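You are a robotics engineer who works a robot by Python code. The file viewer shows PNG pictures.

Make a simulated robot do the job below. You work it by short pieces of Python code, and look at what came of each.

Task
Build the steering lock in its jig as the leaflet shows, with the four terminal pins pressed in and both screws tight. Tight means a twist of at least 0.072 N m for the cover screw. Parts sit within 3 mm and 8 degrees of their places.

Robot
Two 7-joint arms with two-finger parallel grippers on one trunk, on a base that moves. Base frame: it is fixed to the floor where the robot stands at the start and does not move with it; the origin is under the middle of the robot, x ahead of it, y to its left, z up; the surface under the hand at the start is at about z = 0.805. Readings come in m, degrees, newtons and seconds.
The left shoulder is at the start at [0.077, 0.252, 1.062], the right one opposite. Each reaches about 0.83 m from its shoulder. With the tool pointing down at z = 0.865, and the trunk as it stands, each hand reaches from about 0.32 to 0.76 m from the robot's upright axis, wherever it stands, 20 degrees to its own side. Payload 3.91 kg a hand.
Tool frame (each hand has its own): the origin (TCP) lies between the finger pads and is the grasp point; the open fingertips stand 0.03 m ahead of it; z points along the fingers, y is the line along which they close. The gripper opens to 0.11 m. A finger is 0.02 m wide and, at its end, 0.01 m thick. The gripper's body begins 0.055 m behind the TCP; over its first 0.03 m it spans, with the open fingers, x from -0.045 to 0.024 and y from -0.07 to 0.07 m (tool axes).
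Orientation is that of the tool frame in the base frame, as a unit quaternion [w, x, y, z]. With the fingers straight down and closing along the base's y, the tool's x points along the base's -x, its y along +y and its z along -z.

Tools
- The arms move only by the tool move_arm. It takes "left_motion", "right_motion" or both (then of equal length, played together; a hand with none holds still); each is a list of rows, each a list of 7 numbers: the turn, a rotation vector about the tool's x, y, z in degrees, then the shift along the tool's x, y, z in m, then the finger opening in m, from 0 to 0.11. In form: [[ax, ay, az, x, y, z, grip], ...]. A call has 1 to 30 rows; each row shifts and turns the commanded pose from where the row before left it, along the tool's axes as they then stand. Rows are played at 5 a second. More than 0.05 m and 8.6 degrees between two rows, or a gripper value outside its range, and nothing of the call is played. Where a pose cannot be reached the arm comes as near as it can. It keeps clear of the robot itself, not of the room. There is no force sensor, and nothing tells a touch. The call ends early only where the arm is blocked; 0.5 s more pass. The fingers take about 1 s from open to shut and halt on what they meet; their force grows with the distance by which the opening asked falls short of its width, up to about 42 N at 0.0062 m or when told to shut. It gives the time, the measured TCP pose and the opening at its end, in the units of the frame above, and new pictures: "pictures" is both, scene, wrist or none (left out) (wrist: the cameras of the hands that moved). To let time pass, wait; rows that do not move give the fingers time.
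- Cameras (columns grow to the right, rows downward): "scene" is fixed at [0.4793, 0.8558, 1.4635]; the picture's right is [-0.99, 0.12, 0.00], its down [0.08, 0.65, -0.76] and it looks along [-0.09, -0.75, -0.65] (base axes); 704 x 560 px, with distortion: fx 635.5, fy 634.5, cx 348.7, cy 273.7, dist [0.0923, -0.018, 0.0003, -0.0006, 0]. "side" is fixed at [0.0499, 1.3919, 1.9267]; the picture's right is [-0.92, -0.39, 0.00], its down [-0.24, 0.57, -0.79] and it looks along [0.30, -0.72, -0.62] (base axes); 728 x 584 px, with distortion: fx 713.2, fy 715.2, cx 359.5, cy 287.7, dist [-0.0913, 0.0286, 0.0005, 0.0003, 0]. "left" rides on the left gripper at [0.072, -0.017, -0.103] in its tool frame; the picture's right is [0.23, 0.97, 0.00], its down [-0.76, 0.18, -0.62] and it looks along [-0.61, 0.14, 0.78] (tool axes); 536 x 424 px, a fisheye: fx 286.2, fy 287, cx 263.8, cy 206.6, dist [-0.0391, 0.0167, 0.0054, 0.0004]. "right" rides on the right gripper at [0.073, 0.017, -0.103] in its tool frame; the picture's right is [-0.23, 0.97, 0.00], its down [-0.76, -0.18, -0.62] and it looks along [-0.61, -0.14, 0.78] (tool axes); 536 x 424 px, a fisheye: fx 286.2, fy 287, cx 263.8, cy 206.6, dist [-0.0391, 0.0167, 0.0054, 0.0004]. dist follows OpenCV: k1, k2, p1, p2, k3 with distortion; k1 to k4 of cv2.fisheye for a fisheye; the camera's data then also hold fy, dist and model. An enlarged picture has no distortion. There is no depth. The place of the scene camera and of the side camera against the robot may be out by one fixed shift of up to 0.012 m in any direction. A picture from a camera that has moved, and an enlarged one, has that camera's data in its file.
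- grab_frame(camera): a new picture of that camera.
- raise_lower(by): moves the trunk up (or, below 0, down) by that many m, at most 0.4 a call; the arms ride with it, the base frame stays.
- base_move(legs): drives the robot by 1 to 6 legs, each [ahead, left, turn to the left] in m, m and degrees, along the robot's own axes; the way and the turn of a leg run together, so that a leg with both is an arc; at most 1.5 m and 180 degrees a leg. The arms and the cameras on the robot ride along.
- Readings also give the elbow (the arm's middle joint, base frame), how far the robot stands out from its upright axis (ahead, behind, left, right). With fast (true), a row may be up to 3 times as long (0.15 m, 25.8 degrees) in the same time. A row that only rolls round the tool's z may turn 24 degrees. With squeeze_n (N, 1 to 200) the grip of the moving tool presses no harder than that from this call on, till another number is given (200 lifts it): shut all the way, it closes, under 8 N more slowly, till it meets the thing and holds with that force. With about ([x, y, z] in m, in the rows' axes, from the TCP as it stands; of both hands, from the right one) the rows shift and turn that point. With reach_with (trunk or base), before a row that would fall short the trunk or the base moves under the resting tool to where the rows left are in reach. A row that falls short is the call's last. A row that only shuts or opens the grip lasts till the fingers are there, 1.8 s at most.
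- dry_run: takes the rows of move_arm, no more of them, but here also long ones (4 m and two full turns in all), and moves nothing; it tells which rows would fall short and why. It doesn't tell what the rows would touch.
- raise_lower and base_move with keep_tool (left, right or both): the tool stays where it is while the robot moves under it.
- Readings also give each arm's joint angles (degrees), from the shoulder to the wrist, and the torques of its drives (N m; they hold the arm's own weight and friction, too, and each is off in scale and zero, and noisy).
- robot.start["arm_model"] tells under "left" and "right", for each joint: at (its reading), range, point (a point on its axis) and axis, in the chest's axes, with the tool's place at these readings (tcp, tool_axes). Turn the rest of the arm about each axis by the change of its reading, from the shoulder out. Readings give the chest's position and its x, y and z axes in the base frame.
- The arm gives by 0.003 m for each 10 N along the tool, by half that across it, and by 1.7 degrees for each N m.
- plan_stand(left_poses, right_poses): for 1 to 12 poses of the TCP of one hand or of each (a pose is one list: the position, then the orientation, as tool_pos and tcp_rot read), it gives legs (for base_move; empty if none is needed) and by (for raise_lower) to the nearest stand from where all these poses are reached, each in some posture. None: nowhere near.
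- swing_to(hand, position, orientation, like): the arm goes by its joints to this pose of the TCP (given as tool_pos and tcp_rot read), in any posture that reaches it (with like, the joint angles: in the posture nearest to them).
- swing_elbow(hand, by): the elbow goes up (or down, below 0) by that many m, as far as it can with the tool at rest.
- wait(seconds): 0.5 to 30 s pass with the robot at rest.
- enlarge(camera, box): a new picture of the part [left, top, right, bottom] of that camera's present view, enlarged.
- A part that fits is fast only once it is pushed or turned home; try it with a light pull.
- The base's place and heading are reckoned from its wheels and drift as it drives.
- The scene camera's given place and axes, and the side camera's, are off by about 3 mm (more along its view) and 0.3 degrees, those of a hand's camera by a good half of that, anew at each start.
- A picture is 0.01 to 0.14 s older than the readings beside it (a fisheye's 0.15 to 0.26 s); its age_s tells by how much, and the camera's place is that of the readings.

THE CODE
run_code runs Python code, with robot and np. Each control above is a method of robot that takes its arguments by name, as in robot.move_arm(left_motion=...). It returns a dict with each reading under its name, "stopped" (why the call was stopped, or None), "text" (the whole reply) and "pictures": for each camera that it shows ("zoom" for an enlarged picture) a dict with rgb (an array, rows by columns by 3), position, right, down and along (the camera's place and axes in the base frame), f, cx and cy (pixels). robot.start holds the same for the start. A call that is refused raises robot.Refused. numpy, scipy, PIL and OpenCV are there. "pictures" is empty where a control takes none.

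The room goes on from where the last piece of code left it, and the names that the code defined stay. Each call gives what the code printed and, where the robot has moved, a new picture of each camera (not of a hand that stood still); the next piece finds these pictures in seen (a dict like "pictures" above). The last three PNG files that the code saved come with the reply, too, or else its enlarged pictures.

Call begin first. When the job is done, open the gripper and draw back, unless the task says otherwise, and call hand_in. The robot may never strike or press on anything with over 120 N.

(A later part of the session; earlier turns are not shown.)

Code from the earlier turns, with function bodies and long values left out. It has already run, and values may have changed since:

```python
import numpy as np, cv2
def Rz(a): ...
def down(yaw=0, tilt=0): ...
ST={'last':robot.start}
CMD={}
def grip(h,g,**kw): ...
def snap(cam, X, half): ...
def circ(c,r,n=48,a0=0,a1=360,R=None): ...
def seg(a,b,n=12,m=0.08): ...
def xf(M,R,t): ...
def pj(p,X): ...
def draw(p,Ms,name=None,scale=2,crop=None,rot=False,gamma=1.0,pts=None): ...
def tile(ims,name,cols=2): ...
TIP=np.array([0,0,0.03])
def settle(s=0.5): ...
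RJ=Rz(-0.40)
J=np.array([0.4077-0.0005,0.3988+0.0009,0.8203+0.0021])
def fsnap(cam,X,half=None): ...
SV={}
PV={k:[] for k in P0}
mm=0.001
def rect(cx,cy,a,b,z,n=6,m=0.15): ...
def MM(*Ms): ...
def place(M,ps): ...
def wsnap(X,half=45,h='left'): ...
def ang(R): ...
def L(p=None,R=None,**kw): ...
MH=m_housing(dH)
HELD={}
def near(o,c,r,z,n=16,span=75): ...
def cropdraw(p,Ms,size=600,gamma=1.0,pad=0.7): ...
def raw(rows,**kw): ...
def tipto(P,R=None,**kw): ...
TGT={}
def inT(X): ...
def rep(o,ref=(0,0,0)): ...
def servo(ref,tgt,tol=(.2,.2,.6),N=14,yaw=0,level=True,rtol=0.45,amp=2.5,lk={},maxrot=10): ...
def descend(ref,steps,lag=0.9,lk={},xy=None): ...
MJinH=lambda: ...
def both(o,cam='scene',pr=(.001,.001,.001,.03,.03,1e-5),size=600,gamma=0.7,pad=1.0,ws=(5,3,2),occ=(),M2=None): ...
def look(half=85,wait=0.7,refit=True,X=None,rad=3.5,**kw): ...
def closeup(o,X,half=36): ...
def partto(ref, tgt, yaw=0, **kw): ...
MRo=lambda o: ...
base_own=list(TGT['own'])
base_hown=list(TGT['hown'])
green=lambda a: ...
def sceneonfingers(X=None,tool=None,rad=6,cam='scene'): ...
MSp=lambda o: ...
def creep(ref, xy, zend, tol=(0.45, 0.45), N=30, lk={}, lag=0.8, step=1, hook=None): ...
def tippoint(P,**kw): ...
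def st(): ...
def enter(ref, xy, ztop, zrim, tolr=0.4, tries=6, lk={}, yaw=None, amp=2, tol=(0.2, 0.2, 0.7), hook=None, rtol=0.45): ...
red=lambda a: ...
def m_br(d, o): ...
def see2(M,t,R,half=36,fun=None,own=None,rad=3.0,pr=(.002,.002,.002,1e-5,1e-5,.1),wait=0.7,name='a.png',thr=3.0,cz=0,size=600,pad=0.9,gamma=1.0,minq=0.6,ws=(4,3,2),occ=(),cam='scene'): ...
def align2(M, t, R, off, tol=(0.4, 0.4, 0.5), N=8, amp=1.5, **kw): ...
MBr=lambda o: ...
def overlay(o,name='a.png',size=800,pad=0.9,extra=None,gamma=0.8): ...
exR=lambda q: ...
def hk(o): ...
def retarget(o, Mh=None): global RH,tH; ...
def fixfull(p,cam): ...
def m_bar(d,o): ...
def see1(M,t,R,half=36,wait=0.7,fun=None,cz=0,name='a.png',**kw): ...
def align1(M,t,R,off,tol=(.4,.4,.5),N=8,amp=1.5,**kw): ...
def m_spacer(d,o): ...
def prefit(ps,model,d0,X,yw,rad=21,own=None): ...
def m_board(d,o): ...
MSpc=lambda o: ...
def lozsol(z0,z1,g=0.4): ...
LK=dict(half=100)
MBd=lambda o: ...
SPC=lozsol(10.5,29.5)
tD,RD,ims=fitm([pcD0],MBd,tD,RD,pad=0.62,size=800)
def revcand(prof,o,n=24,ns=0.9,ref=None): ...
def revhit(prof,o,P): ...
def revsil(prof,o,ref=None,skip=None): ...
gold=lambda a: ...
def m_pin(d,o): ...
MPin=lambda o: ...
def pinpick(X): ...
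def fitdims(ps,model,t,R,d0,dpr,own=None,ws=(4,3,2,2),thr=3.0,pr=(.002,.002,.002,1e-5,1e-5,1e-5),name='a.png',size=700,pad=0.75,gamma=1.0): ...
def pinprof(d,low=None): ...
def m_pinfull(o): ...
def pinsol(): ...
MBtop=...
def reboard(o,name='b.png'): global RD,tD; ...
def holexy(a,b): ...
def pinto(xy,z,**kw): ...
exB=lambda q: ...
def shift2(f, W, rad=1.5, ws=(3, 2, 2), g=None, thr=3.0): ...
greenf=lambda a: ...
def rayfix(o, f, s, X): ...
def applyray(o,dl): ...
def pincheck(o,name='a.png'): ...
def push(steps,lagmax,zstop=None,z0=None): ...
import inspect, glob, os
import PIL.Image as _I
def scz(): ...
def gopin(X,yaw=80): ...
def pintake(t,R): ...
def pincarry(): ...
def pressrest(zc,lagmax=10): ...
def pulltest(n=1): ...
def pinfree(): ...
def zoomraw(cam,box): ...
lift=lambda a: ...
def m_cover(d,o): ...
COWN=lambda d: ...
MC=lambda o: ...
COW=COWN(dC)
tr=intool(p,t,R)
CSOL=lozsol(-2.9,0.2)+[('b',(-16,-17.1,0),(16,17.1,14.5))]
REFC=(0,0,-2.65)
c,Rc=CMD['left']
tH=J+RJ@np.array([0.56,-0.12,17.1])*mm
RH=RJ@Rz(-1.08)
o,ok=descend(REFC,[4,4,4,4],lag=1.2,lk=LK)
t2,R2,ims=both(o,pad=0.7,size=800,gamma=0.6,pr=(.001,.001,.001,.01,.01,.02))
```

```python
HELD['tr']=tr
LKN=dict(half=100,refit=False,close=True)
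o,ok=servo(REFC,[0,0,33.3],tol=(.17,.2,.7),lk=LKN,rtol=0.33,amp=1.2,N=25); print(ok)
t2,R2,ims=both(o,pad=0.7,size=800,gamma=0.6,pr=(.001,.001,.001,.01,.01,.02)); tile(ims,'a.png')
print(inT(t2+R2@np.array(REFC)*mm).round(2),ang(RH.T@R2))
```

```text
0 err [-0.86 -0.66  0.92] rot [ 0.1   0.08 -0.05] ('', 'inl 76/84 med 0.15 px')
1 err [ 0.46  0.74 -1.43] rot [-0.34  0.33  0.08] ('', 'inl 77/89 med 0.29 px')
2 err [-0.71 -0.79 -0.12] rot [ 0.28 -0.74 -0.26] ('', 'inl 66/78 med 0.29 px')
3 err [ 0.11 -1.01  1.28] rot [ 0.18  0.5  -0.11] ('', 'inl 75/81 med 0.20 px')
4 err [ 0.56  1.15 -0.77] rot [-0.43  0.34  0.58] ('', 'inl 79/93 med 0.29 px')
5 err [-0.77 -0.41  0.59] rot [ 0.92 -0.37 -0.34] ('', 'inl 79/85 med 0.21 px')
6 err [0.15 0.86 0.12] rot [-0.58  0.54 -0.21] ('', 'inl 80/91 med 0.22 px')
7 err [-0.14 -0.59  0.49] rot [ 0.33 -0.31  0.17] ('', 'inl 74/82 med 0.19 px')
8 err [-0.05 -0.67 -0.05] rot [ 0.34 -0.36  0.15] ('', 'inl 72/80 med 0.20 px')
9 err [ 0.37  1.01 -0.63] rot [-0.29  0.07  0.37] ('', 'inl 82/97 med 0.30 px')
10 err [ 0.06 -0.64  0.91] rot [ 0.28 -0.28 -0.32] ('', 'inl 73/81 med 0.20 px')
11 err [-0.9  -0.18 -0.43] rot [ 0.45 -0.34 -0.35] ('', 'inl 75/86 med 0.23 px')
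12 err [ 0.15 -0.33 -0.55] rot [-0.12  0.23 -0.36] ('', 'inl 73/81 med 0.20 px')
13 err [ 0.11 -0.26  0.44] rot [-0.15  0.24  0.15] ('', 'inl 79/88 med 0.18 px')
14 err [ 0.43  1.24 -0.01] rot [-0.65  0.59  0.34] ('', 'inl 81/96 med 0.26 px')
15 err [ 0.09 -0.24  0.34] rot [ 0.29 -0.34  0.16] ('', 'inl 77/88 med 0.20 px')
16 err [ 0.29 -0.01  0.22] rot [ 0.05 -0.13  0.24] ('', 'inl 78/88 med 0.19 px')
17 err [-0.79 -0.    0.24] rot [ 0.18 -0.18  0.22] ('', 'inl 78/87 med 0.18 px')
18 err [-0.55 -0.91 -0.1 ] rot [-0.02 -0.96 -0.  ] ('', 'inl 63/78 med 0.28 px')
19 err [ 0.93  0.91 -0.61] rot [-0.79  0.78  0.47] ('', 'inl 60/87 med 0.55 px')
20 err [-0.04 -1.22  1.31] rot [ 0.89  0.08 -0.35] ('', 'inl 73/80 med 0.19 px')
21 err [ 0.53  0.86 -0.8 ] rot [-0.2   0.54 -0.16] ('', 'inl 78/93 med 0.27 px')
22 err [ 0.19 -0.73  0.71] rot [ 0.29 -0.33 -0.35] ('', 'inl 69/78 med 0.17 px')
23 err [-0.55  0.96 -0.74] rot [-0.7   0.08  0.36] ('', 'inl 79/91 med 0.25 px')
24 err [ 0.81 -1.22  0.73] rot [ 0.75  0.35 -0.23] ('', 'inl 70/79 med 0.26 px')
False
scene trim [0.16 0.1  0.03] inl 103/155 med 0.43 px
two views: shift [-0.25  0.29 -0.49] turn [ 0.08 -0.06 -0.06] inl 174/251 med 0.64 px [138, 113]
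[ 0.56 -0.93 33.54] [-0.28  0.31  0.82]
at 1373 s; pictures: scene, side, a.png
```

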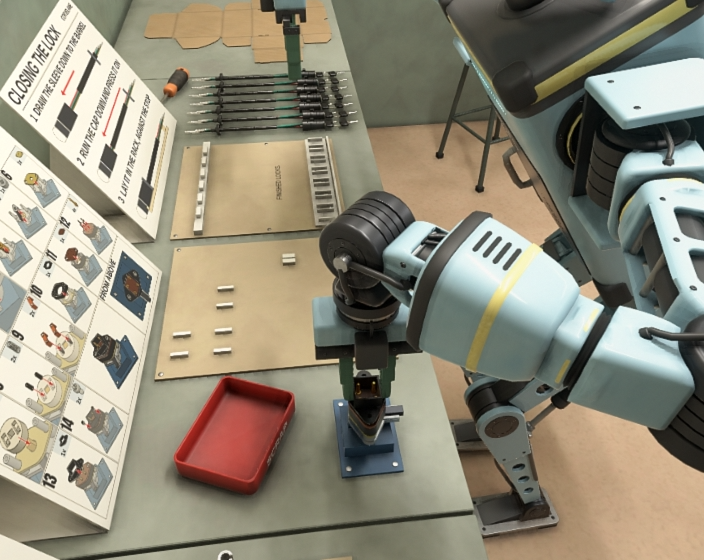

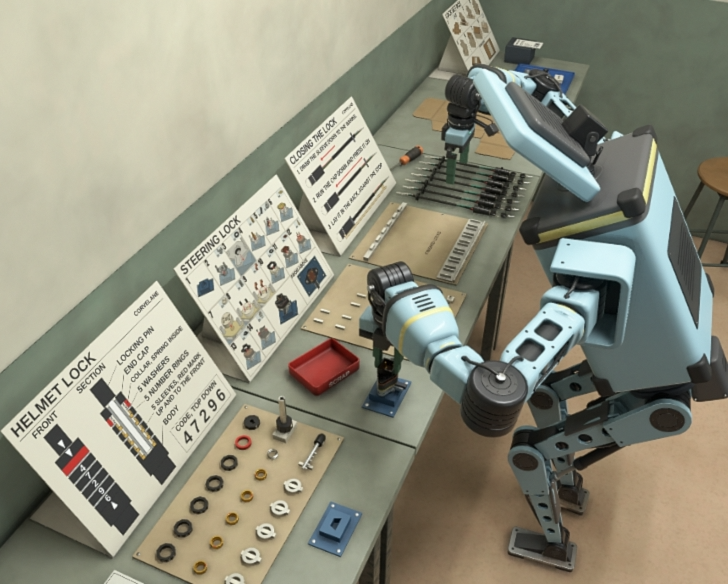

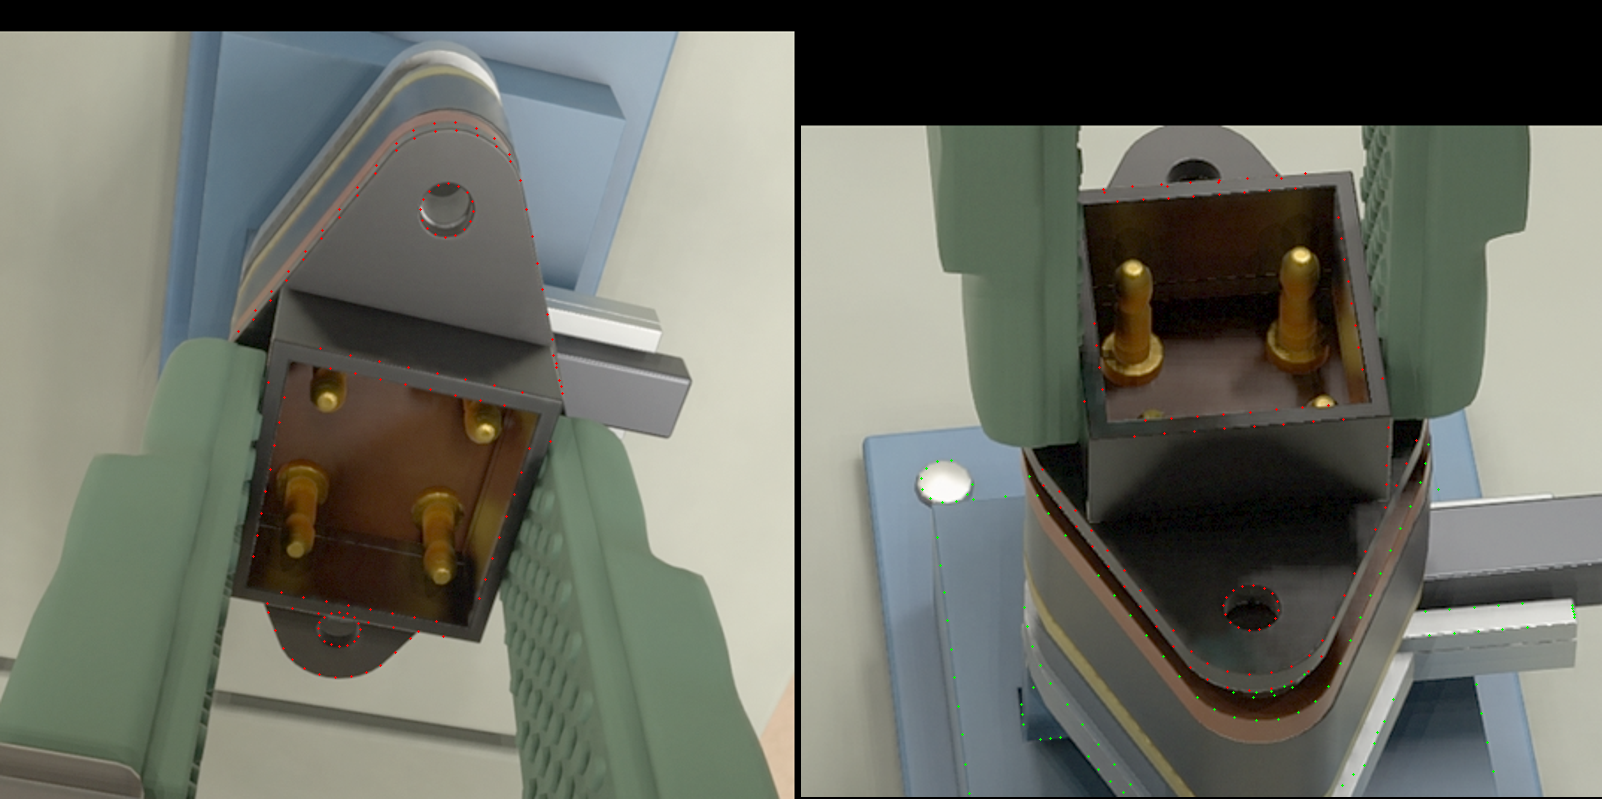

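```python
TGT['M']=np.vstack([MH,MJinH()])
o=look(**LKN); rep(o,REFC)
partto(REFC,[0,0,34],step=0.003,astep=2)
for i in range(3):
    o=look(**LKN); rep(o,REFC)
draw(o['p'],o['W'],'a.png',1.7)
```

```text
ref [-0.07 -0.78 33.68] ypr [-0.44 -0.5   0.46] | in tool [-0.1  -0.12 33.81] | tip [-0.23 -0.93 40.14] ('', 'inl 62/74 med 0.25 px')
left t 1374.3 pos [0.4078 0.3991 0.9084] yaw/tilt/roll [88.54  0.16  0.33] grip 0.0309 meas-cmd mm [ 0.  -0.4 -1.6] rot [0.16 0.11 0.2 ]
ref [-0.08  0.27 33.53] ypr [ 0.04 -0.5  -0.06] | in tool [-0.1  -0.12 33.81] | tip [-0.24  0.17 39.99] ('', 'inl 63/75 med 0.31 px')
ref [-0.06  0.21 33.54] ypr [ 0.03 -0.56 -0.1 ] | in tool [-0.1  -0.12 33.81] | tip [-0.22  0.12 40.  ] ('', 'inl 62/75 med 0.31 px')
ref [-0.05  0.2  33.55] ypr [ 0.04 -0.55 -0.1 ] | in tool [-0.1  -0.12 33.81] | tip [-0.22  0.11 40.01] ('', 'inl 62/75 med 0.31 px')
at 1376 s; pictures: scene, side, a.png
```

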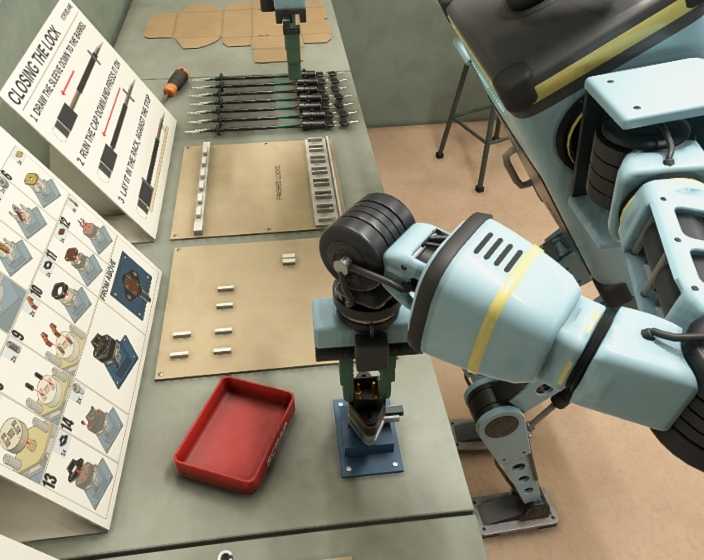

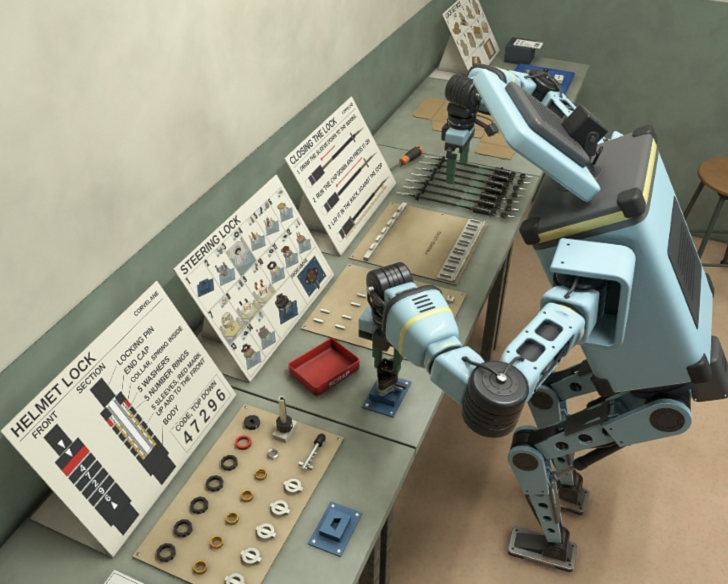

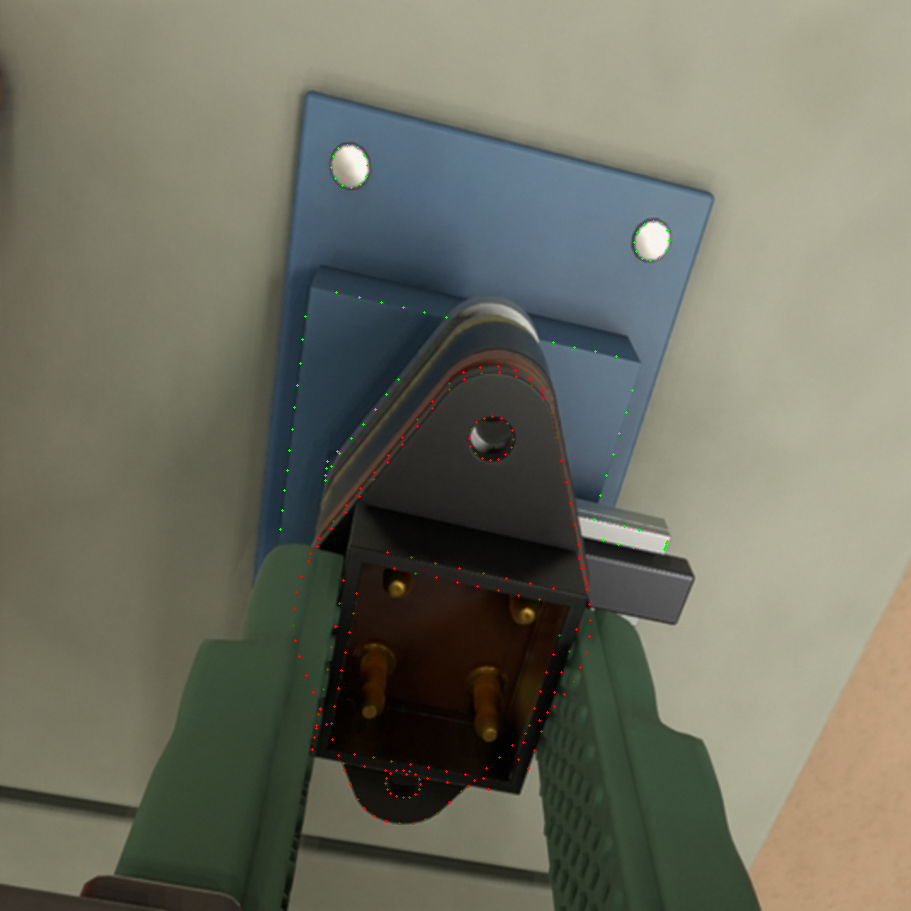

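```python
o,ok=descend(REFC,[1,1,1,1],lag=0.7,lk=LKN)
t2,R2,ims=both(o,pad=0.7,size=800,gamma=0.6,pr=(.001,.001,.001,.01,.01,.02)); tile(ims,'a.png')
print(inT(t2+R2@np.array(REFC)*mm).round(2),ang(RH.T@R2))
def holeviews(name='b.png'):
    ims=[]
    for s in(-1,1):
        X=tH+RH@np.array([0,29*s,32])*mm
        for q in (wsnap(X,24),snap('scene',X,12)):
            ims.append(_I.fromarray((255*(q['rgb']/255.)**0.55).astype(np.uint8)).resize((480,int(480*q['rgb'].shape[0]/q['rgb'].shape[1]))))
    tile(ims,name,4)
holeviews()
```

```text
ref [-0.05  0.18 33.56] ypr [ 0.03 -0.55 -0.08] | in tool [-0.1  -0.12 33.81] | tip [-0.22  0.09 40.02] ('', 'inl 62/75 med 0.31 px')
lag -0.04 ref [-0.08  0.18 32.52] ypr [ 0.03 -0.54 -0.06] | in tool [-0.1  -0.12 33.81] | tip [-0.24  0.09 38.98] ('', 'inl 63/75 med 0.31 px')
lag -0.03 ref [-0.13  0.19 31.51] ypr [-0.   -0.61 -0.  ] | in tool [-0.1  -0.12 33.81] | tip [-0.3   0.08 37.97] ('', 'inl 62/75 med 0.32 px')
lag -0.07 ref [-0.09  0.22 30.46] ypr [ 0.01 -0.56 -0.02] | in tool [-0.1  -0.12 33.81] | tip [-0.26  0.12 36.92] ('', 'inl 62/75 med 0.32 px')
lag 0.96 ref [ 0.07  0.19 30.45] ypr [ 0.03 -0.52 -0.06] | in tool [-0.1  -0.12 33.81] | tip [-0.1   0.09 36.91] ('', 'inl 62/75 med 0.32 px')
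held up
scene trim [0.19 0.23 0.19] inl 66/114 med 0.44 px
two views: shift [0.1  0.04 0.02] turn [ 0.05  1.01 -0.38] inl 148/230 med 0.70 px [138, 92]
[ 0.12  0.23 30.47] [-0.35  0.49 -0.04]
at 1381 s; pictures: scene, left, side, a.png, b.png
```

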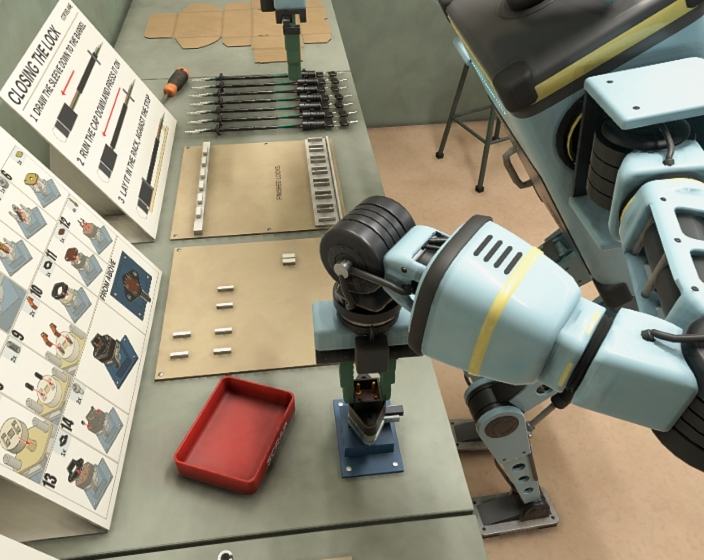

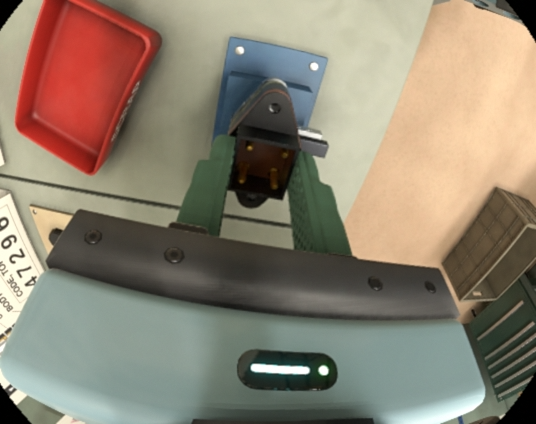

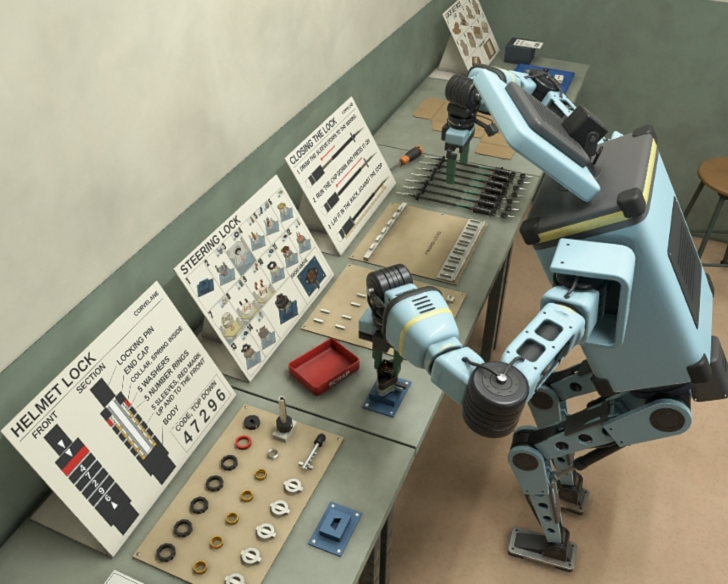

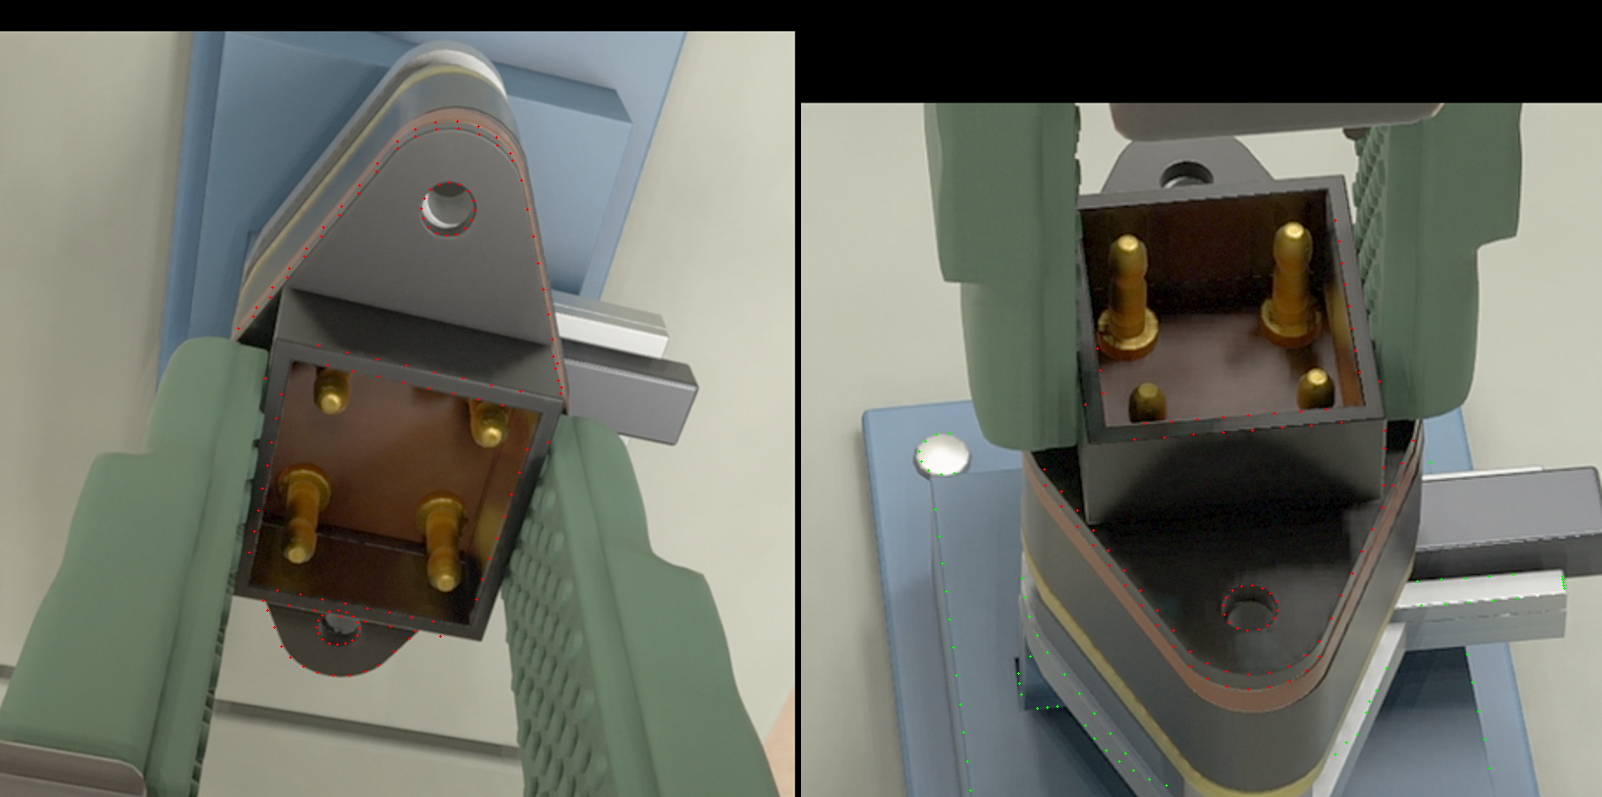

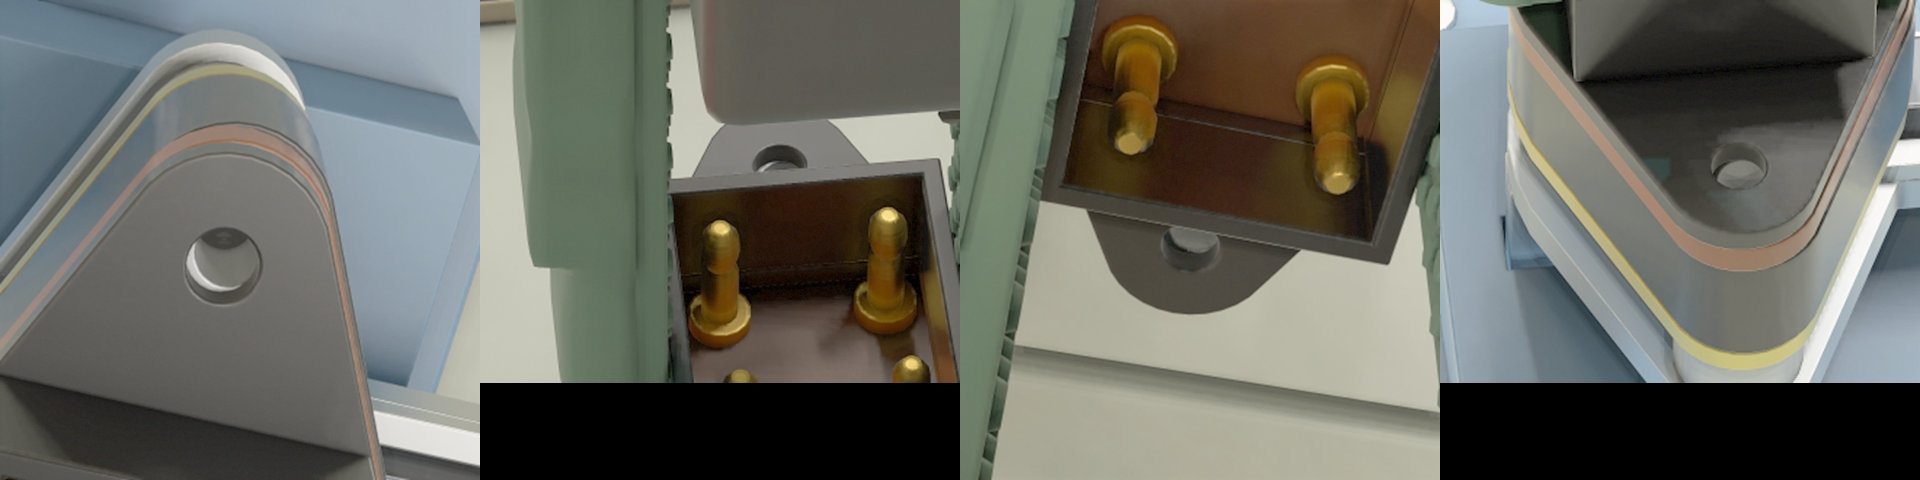

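```python
grip('left',0.042); tCv,RCv=o['part']; HELD.clear()
raw([(0,0,2)]*3+[(0,0,4)]*5)
COVS=lozsol(30,32.8)+[('b',(-15.8,-16.9,30),(15.8,16.9,47))]
TGT['own']=base_own+SPC+pinsol()+COVS; TGT['hown']=base_hown+SPC+pinsol()+COVS
grip('left',0.06)
CAMT=np.array([0.072,-0.017,-0.103])
def camover(P,z,R):
    # hand camera straight above P (target frame, mm), fingertips at height z
    X=TGT['t']+TGT['R']@np.r_[P,z]*mm; d=R@(CAMT-TIP); tipto(X-[d[0],d[1],0],R,quiet=True); settle(0.7)
HV=[]
for s in(-1,1):
    camover([0,29*s],66,down(20)); X=tH+RH@np.array([0,29*s,32])*mm
    o=look(half=100,wait=0); rep(o); q=closeup(o,X,16); HV.append(q)
    print(inT(q['position']),ST['last']['left_joint angles'])
tile([_I.fromarray((255*(q['rgb']/255.)**0.6).astype(np.uint8)).resize((800,800)) for q in HV],'a.png')
```

```text
left t 1381.7 pos [0.4075 0.4002 0.9055] yaw/tilt/roll [88.54  0.08  0.24] grip 0.042 meas-cmd mm [-0.3  0.5 -0.9] rot [0.08 0.03 0.2 ]
left t 1384.3 pos [0.4086 0.3998 0.9304] yaw/tilt/roll [88.54  0.08  0.24] grip 0.0596 meas-cmd mm [ 0.8  0.1 -2. ] rot [0.08 0.03 0.2 ]
tip [61.81 13.62 64.93] ('', 'inl 98/102 med 0.24 px')
[  0.003  -28.3049 200.4314] [116.3, 71.9, -73.6, 107.0, 91.8, -101.3, 55.0]
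tip [60.49 70.44 65.25] ('', 'inl 70/102 med 0.31 px')
[ -1.4753  28.4526 200.6615] [115.1, 75.9, -72.4, 101.1, 90.6, -101.4, 44.9]
at 1389 s; pictures: scene, left, side, a.png
```

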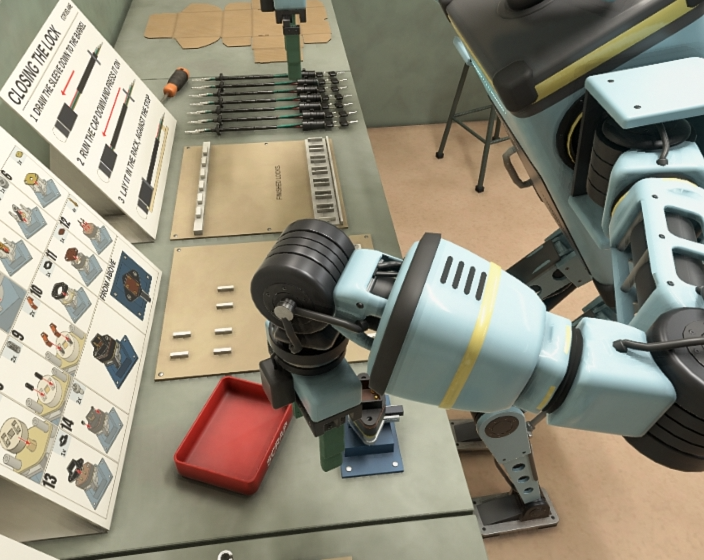

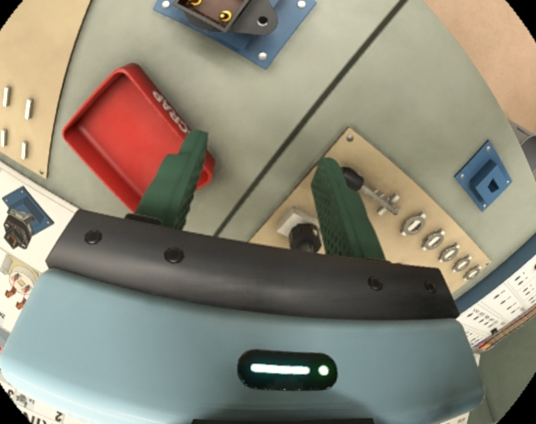

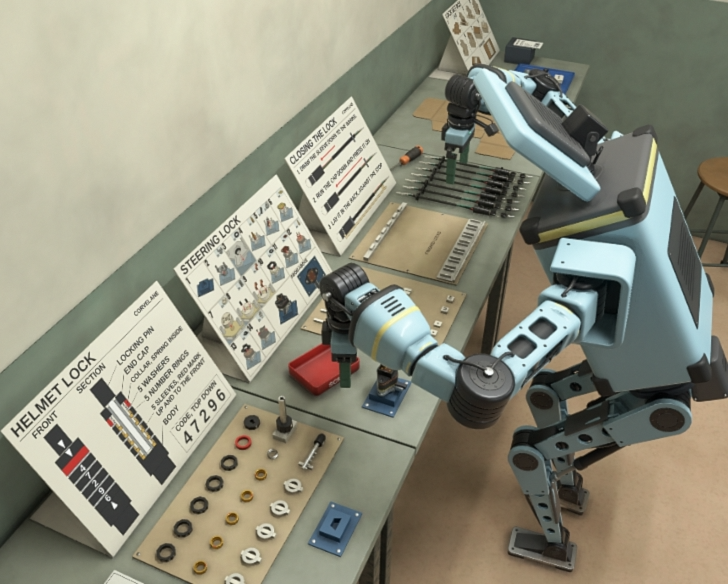

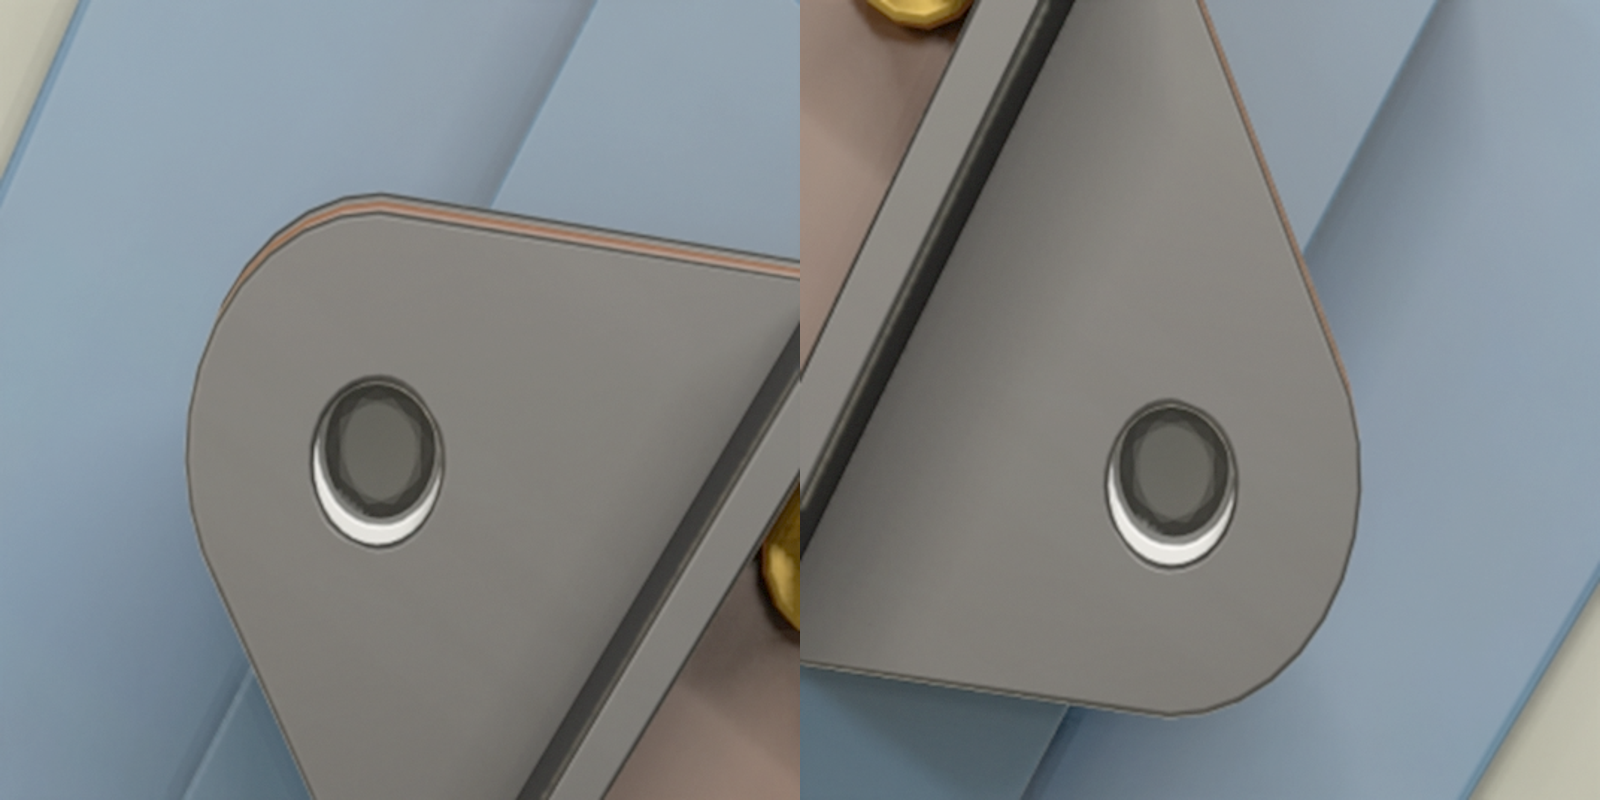

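```python
S1=np.array([0.3742,0.0496,0.818]); S2=np.array([0.3746,0.0943,0.818])
c,Rc=CMD['left']; L([0.44,0.40,0.97],down(20),quiet=True); settle(0.7)
SCP=[fsnap('scene',S-[0,0,0.004],half=10) for S in (S1,S2)]
a=zoomraw('scene',[150,55,210,110])
tile([_I.fromarray(q['rgb']) for q in SCP]+[a,_I.fromarray(PV['screw2'][0]['rgb'][130:430,130:430]).resize((560,560))],'a.png',2)
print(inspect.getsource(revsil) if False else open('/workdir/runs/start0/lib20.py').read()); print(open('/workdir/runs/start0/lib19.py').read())
```

```text
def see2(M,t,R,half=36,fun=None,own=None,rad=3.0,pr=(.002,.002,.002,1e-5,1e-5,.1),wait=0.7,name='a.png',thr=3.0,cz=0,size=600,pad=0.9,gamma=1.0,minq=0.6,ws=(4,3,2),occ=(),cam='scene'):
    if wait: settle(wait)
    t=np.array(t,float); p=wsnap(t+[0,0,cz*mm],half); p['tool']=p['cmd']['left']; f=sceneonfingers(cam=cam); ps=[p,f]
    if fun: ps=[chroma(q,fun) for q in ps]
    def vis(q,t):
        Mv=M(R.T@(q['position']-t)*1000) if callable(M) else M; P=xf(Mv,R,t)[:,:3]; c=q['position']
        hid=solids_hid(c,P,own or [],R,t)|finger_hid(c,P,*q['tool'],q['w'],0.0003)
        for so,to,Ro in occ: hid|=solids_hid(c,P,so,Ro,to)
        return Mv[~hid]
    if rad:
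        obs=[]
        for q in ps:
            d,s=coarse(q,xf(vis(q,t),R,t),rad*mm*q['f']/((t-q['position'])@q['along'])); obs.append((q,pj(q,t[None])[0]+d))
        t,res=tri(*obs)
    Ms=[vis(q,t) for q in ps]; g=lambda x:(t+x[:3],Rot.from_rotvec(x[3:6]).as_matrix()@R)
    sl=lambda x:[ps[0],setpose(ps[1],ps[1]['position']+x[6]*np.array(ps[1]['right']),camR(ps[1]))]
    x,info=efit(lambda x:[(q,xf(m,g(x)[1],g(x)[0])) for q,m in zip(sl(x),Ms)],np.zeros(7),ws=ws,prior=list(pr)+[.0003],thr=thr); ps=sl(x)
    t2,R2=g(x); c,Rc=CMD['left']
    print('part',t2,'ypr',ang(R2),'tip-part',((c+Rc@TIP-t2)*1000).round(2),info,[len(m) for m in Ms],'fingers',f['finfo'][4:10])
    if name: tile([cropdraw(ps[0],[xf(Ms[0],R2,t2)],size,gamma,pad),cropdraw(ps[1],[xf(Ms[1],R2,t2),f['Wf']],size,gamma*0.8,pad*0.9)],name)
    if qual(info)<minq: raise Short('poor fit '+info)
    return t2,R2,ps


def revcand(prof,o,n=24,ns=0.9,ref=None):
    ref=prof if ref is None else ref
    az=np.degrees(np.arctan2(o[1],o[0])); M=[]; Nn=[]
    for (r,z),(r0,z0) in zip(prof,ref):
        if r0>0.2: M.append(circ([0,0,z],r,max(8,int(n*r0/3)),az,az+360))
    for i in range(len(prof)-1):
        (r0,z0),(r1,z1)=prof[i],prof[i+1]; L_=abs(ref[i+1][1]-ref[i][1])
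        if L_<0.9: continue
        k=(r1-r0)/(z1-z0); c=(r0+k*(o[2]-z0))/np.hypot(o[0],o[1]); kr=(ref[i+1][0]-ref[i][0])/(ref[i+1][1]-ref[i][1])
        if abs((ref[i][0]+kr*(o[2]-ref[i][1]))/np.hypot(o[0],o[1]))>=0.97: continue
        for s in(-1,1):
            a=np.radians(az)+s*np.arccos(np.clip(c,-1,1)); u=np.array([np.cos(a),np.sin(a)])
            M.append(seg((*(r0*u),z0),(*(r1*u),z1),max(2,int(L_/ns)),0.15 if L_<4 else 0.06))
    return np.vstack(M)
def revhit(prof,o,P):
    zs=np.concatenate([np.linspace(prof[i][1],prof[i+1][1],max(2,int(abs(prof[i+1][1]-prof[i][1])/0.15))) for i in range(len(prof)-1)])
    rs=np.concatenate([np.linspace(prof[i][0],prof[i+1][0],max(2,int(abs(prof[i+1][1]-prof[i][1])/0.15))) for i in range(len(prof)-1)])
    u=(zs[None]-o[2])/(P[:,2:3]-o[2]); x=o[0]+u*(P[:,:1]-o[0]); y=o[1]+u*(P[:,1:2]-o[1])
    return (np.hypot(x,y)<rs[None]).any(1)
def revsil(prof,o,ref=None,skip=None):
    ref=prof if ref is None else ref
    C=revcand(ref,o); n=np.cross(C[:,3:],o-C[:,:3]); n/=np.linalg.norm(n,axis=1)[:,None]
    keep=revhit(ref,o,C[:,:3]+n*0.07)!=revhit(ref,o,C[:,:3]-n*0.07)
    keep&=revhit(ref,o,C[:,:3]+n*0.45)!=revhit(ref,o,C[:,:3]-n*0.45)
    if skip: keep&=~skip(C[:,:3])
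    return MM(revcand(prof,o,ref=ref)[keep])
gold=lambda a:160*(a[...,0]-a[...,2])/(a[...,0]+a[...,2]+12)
at 1391 s; pictures: scene, left, side, a.png
```

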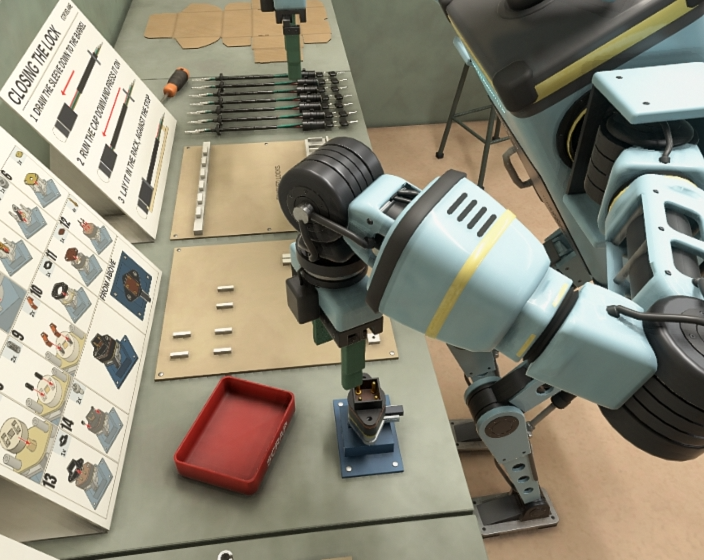

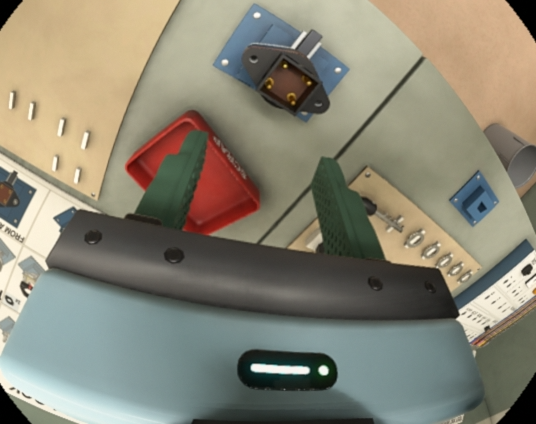

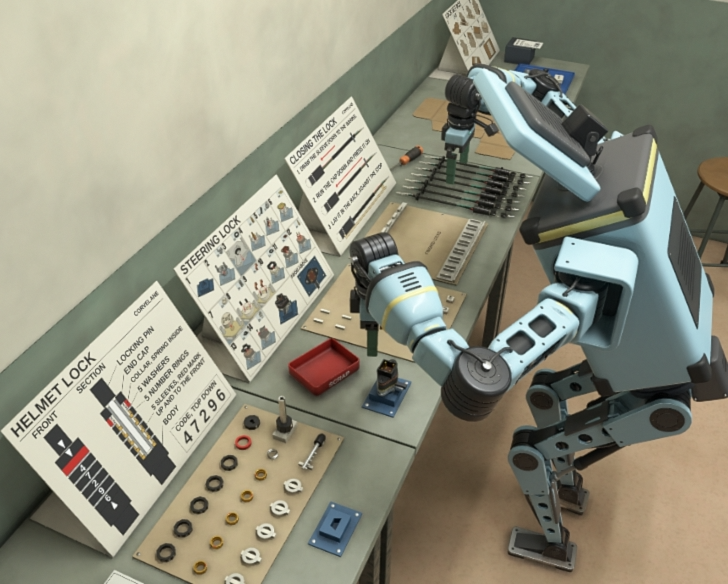

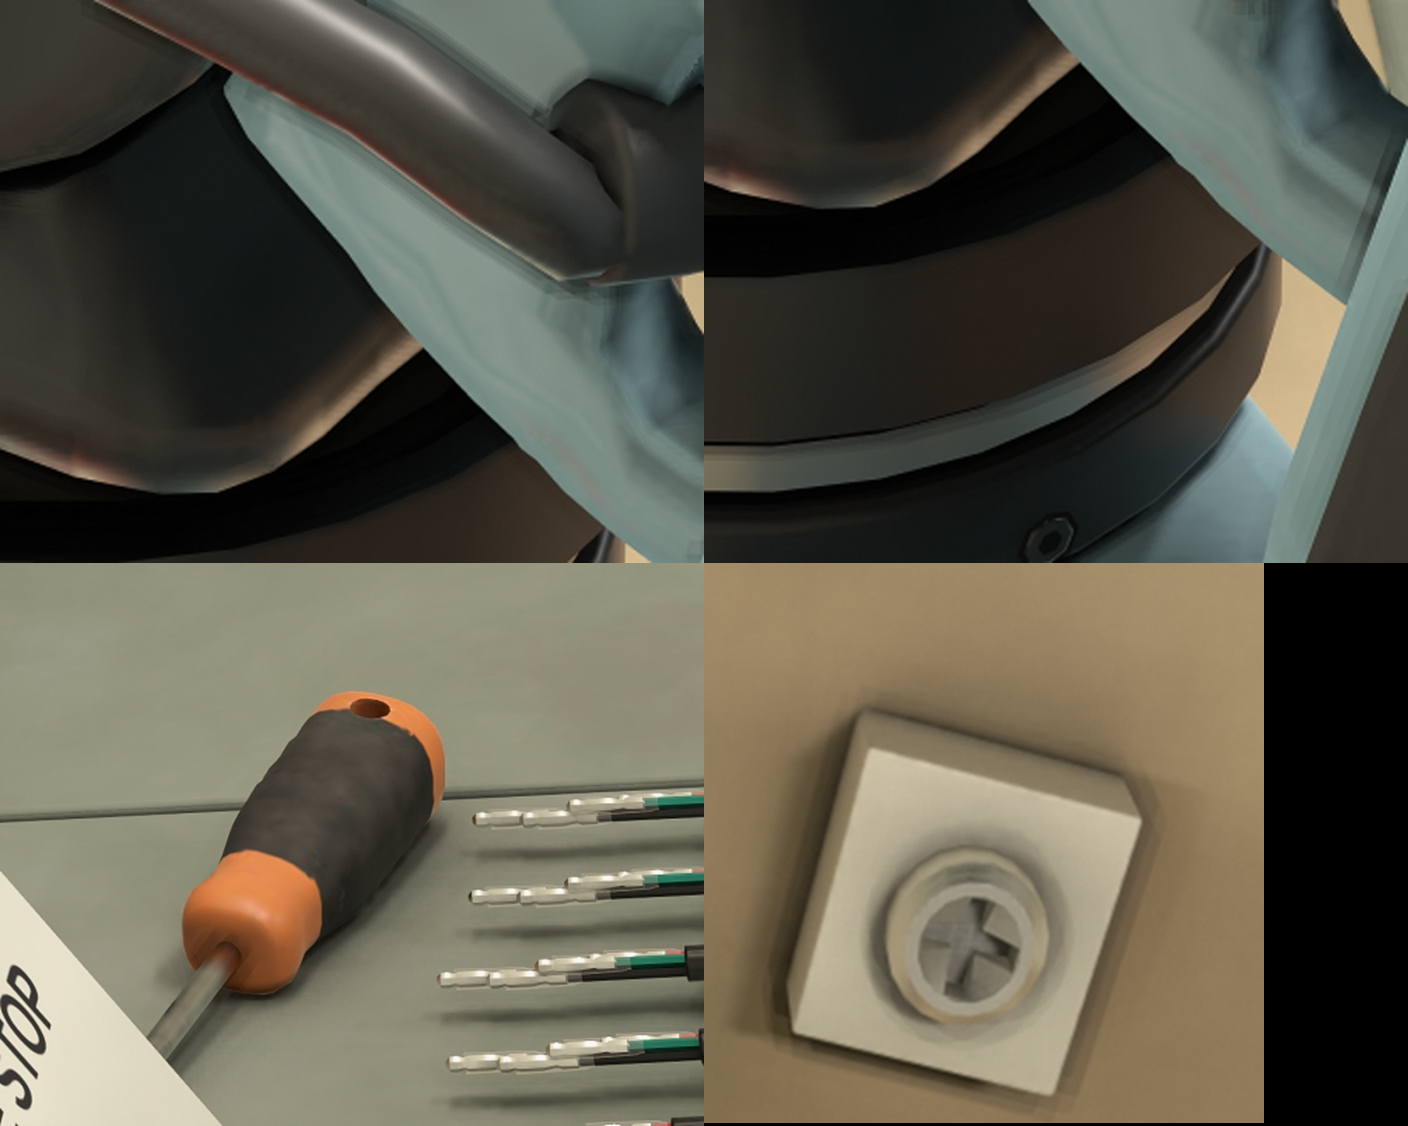

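```python
print({k:(list(v.keys()) if isinstance(v,dict) else type(v)) for k,v in SV.items()})
ims=[]
for k,v in SV.items():
    if isinstance(v,dict):
        for kk,q in v.items():
            try:
                uv=pj(q,np.array([S1,S2])); H_,W_=q['rgb'].shape[:2]
                for u in uv:
                    if 20<u[0]<W_-20 and 20<u[1]<H_-20:
                        h=0.014*q['f']/np.linalg.norm(S1-q['position']); print(k,kk,u.round(),round(h,1))
                        ims.append(_I.fromarray(q['rgb']).crop((u[0]-h,u[1]-h*0.6,u[0]+h,u[1]+h*1.4)).resize((450,450),_I.BICUBIC))
            except Exception as e: print(k,kk,e)
tile(ims[:8],'a.png',4)
```

```text
{'A': ['scene', 'side'], 'B': ['scene', 'side'], 'C': ['scene', 'side'], 'D': ['scene', 'side'], 'E': ['scene', 'side'], 'F': ['scene', 'side']}
B side [689. 292.] 34.2
B side [655. 357.] 34.2
C scene [426. 196.] 51.9
C scene [447. 302.] 51.9
C side [427. 237.] 34.1
C side [393. 302.] 34.1
F side [536.  26.] 34.1
F side [502.  90.] 34.1
at 1391 s; pictures: a.png
```

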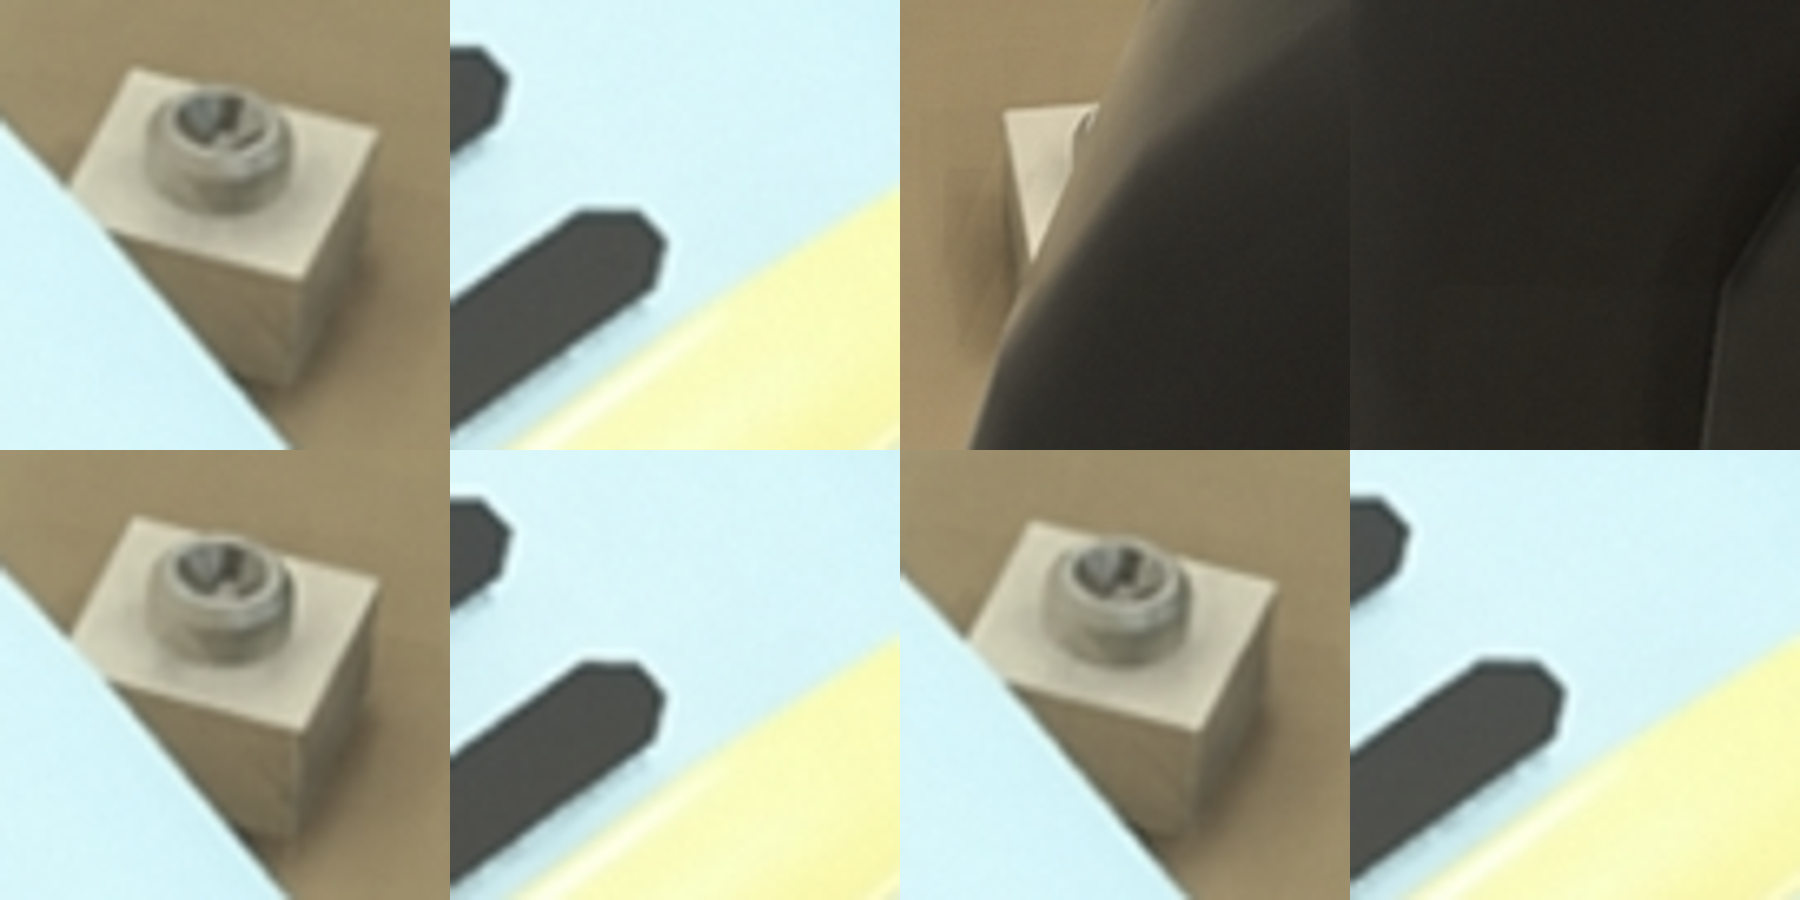

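```python
def m_screwblk(d,o):
    rh,hc,rt,ht,ri,b,hb=d
    pf=lambda d:[(d[0],0),(d[0],d[1]),(d[2],d[3])]
    M=[revsil(pf(d),o,ref=pf(dS0)),circ([0,0,ht],ri,20),near(o,(0,0),rt,ht,10,70),rect(0,0,b,b,0,6)]
    for sx in(-1,1):
        for sy in(-1,1):
            if (sx*o[0]>b)!=(sy*o[1]>b): M.append(seg((sx*b,sy*b,-1),(sx*b,sy*b,-hb+1),4))
    for s in(-1,1):
        if s*o[0]>b+0.12*o[2]: M.append(seg((s*b,-b,-hb),(s*b,b,-hb),6,.15))
        if s*o[1]>b+0.12*o[2]: M.append(seg((-b,s*b,-hb),(b,s*b,-hb),6,.15))
    return MM(*M)
dS0=np.array([4.5,2.8,3.6,4.0,2.9,8.3,11])
for k,S in(('screw1',S1),('screw2',S2)):
    ps=PV[k]+([SV['C']['side']] if k=='screw1' else [])
    ims=[cropdraw(p,[place(m_screwblk(dS0,Rz(0).T@(p['position']-S)*1000),np.r_[S-[0,0,0.002],0])],480,1,0.8) for p in ps]; tile(ims,k+'.png',3)
```

```text
at 1391 s; pictures: screw1.png, screw2.png
```

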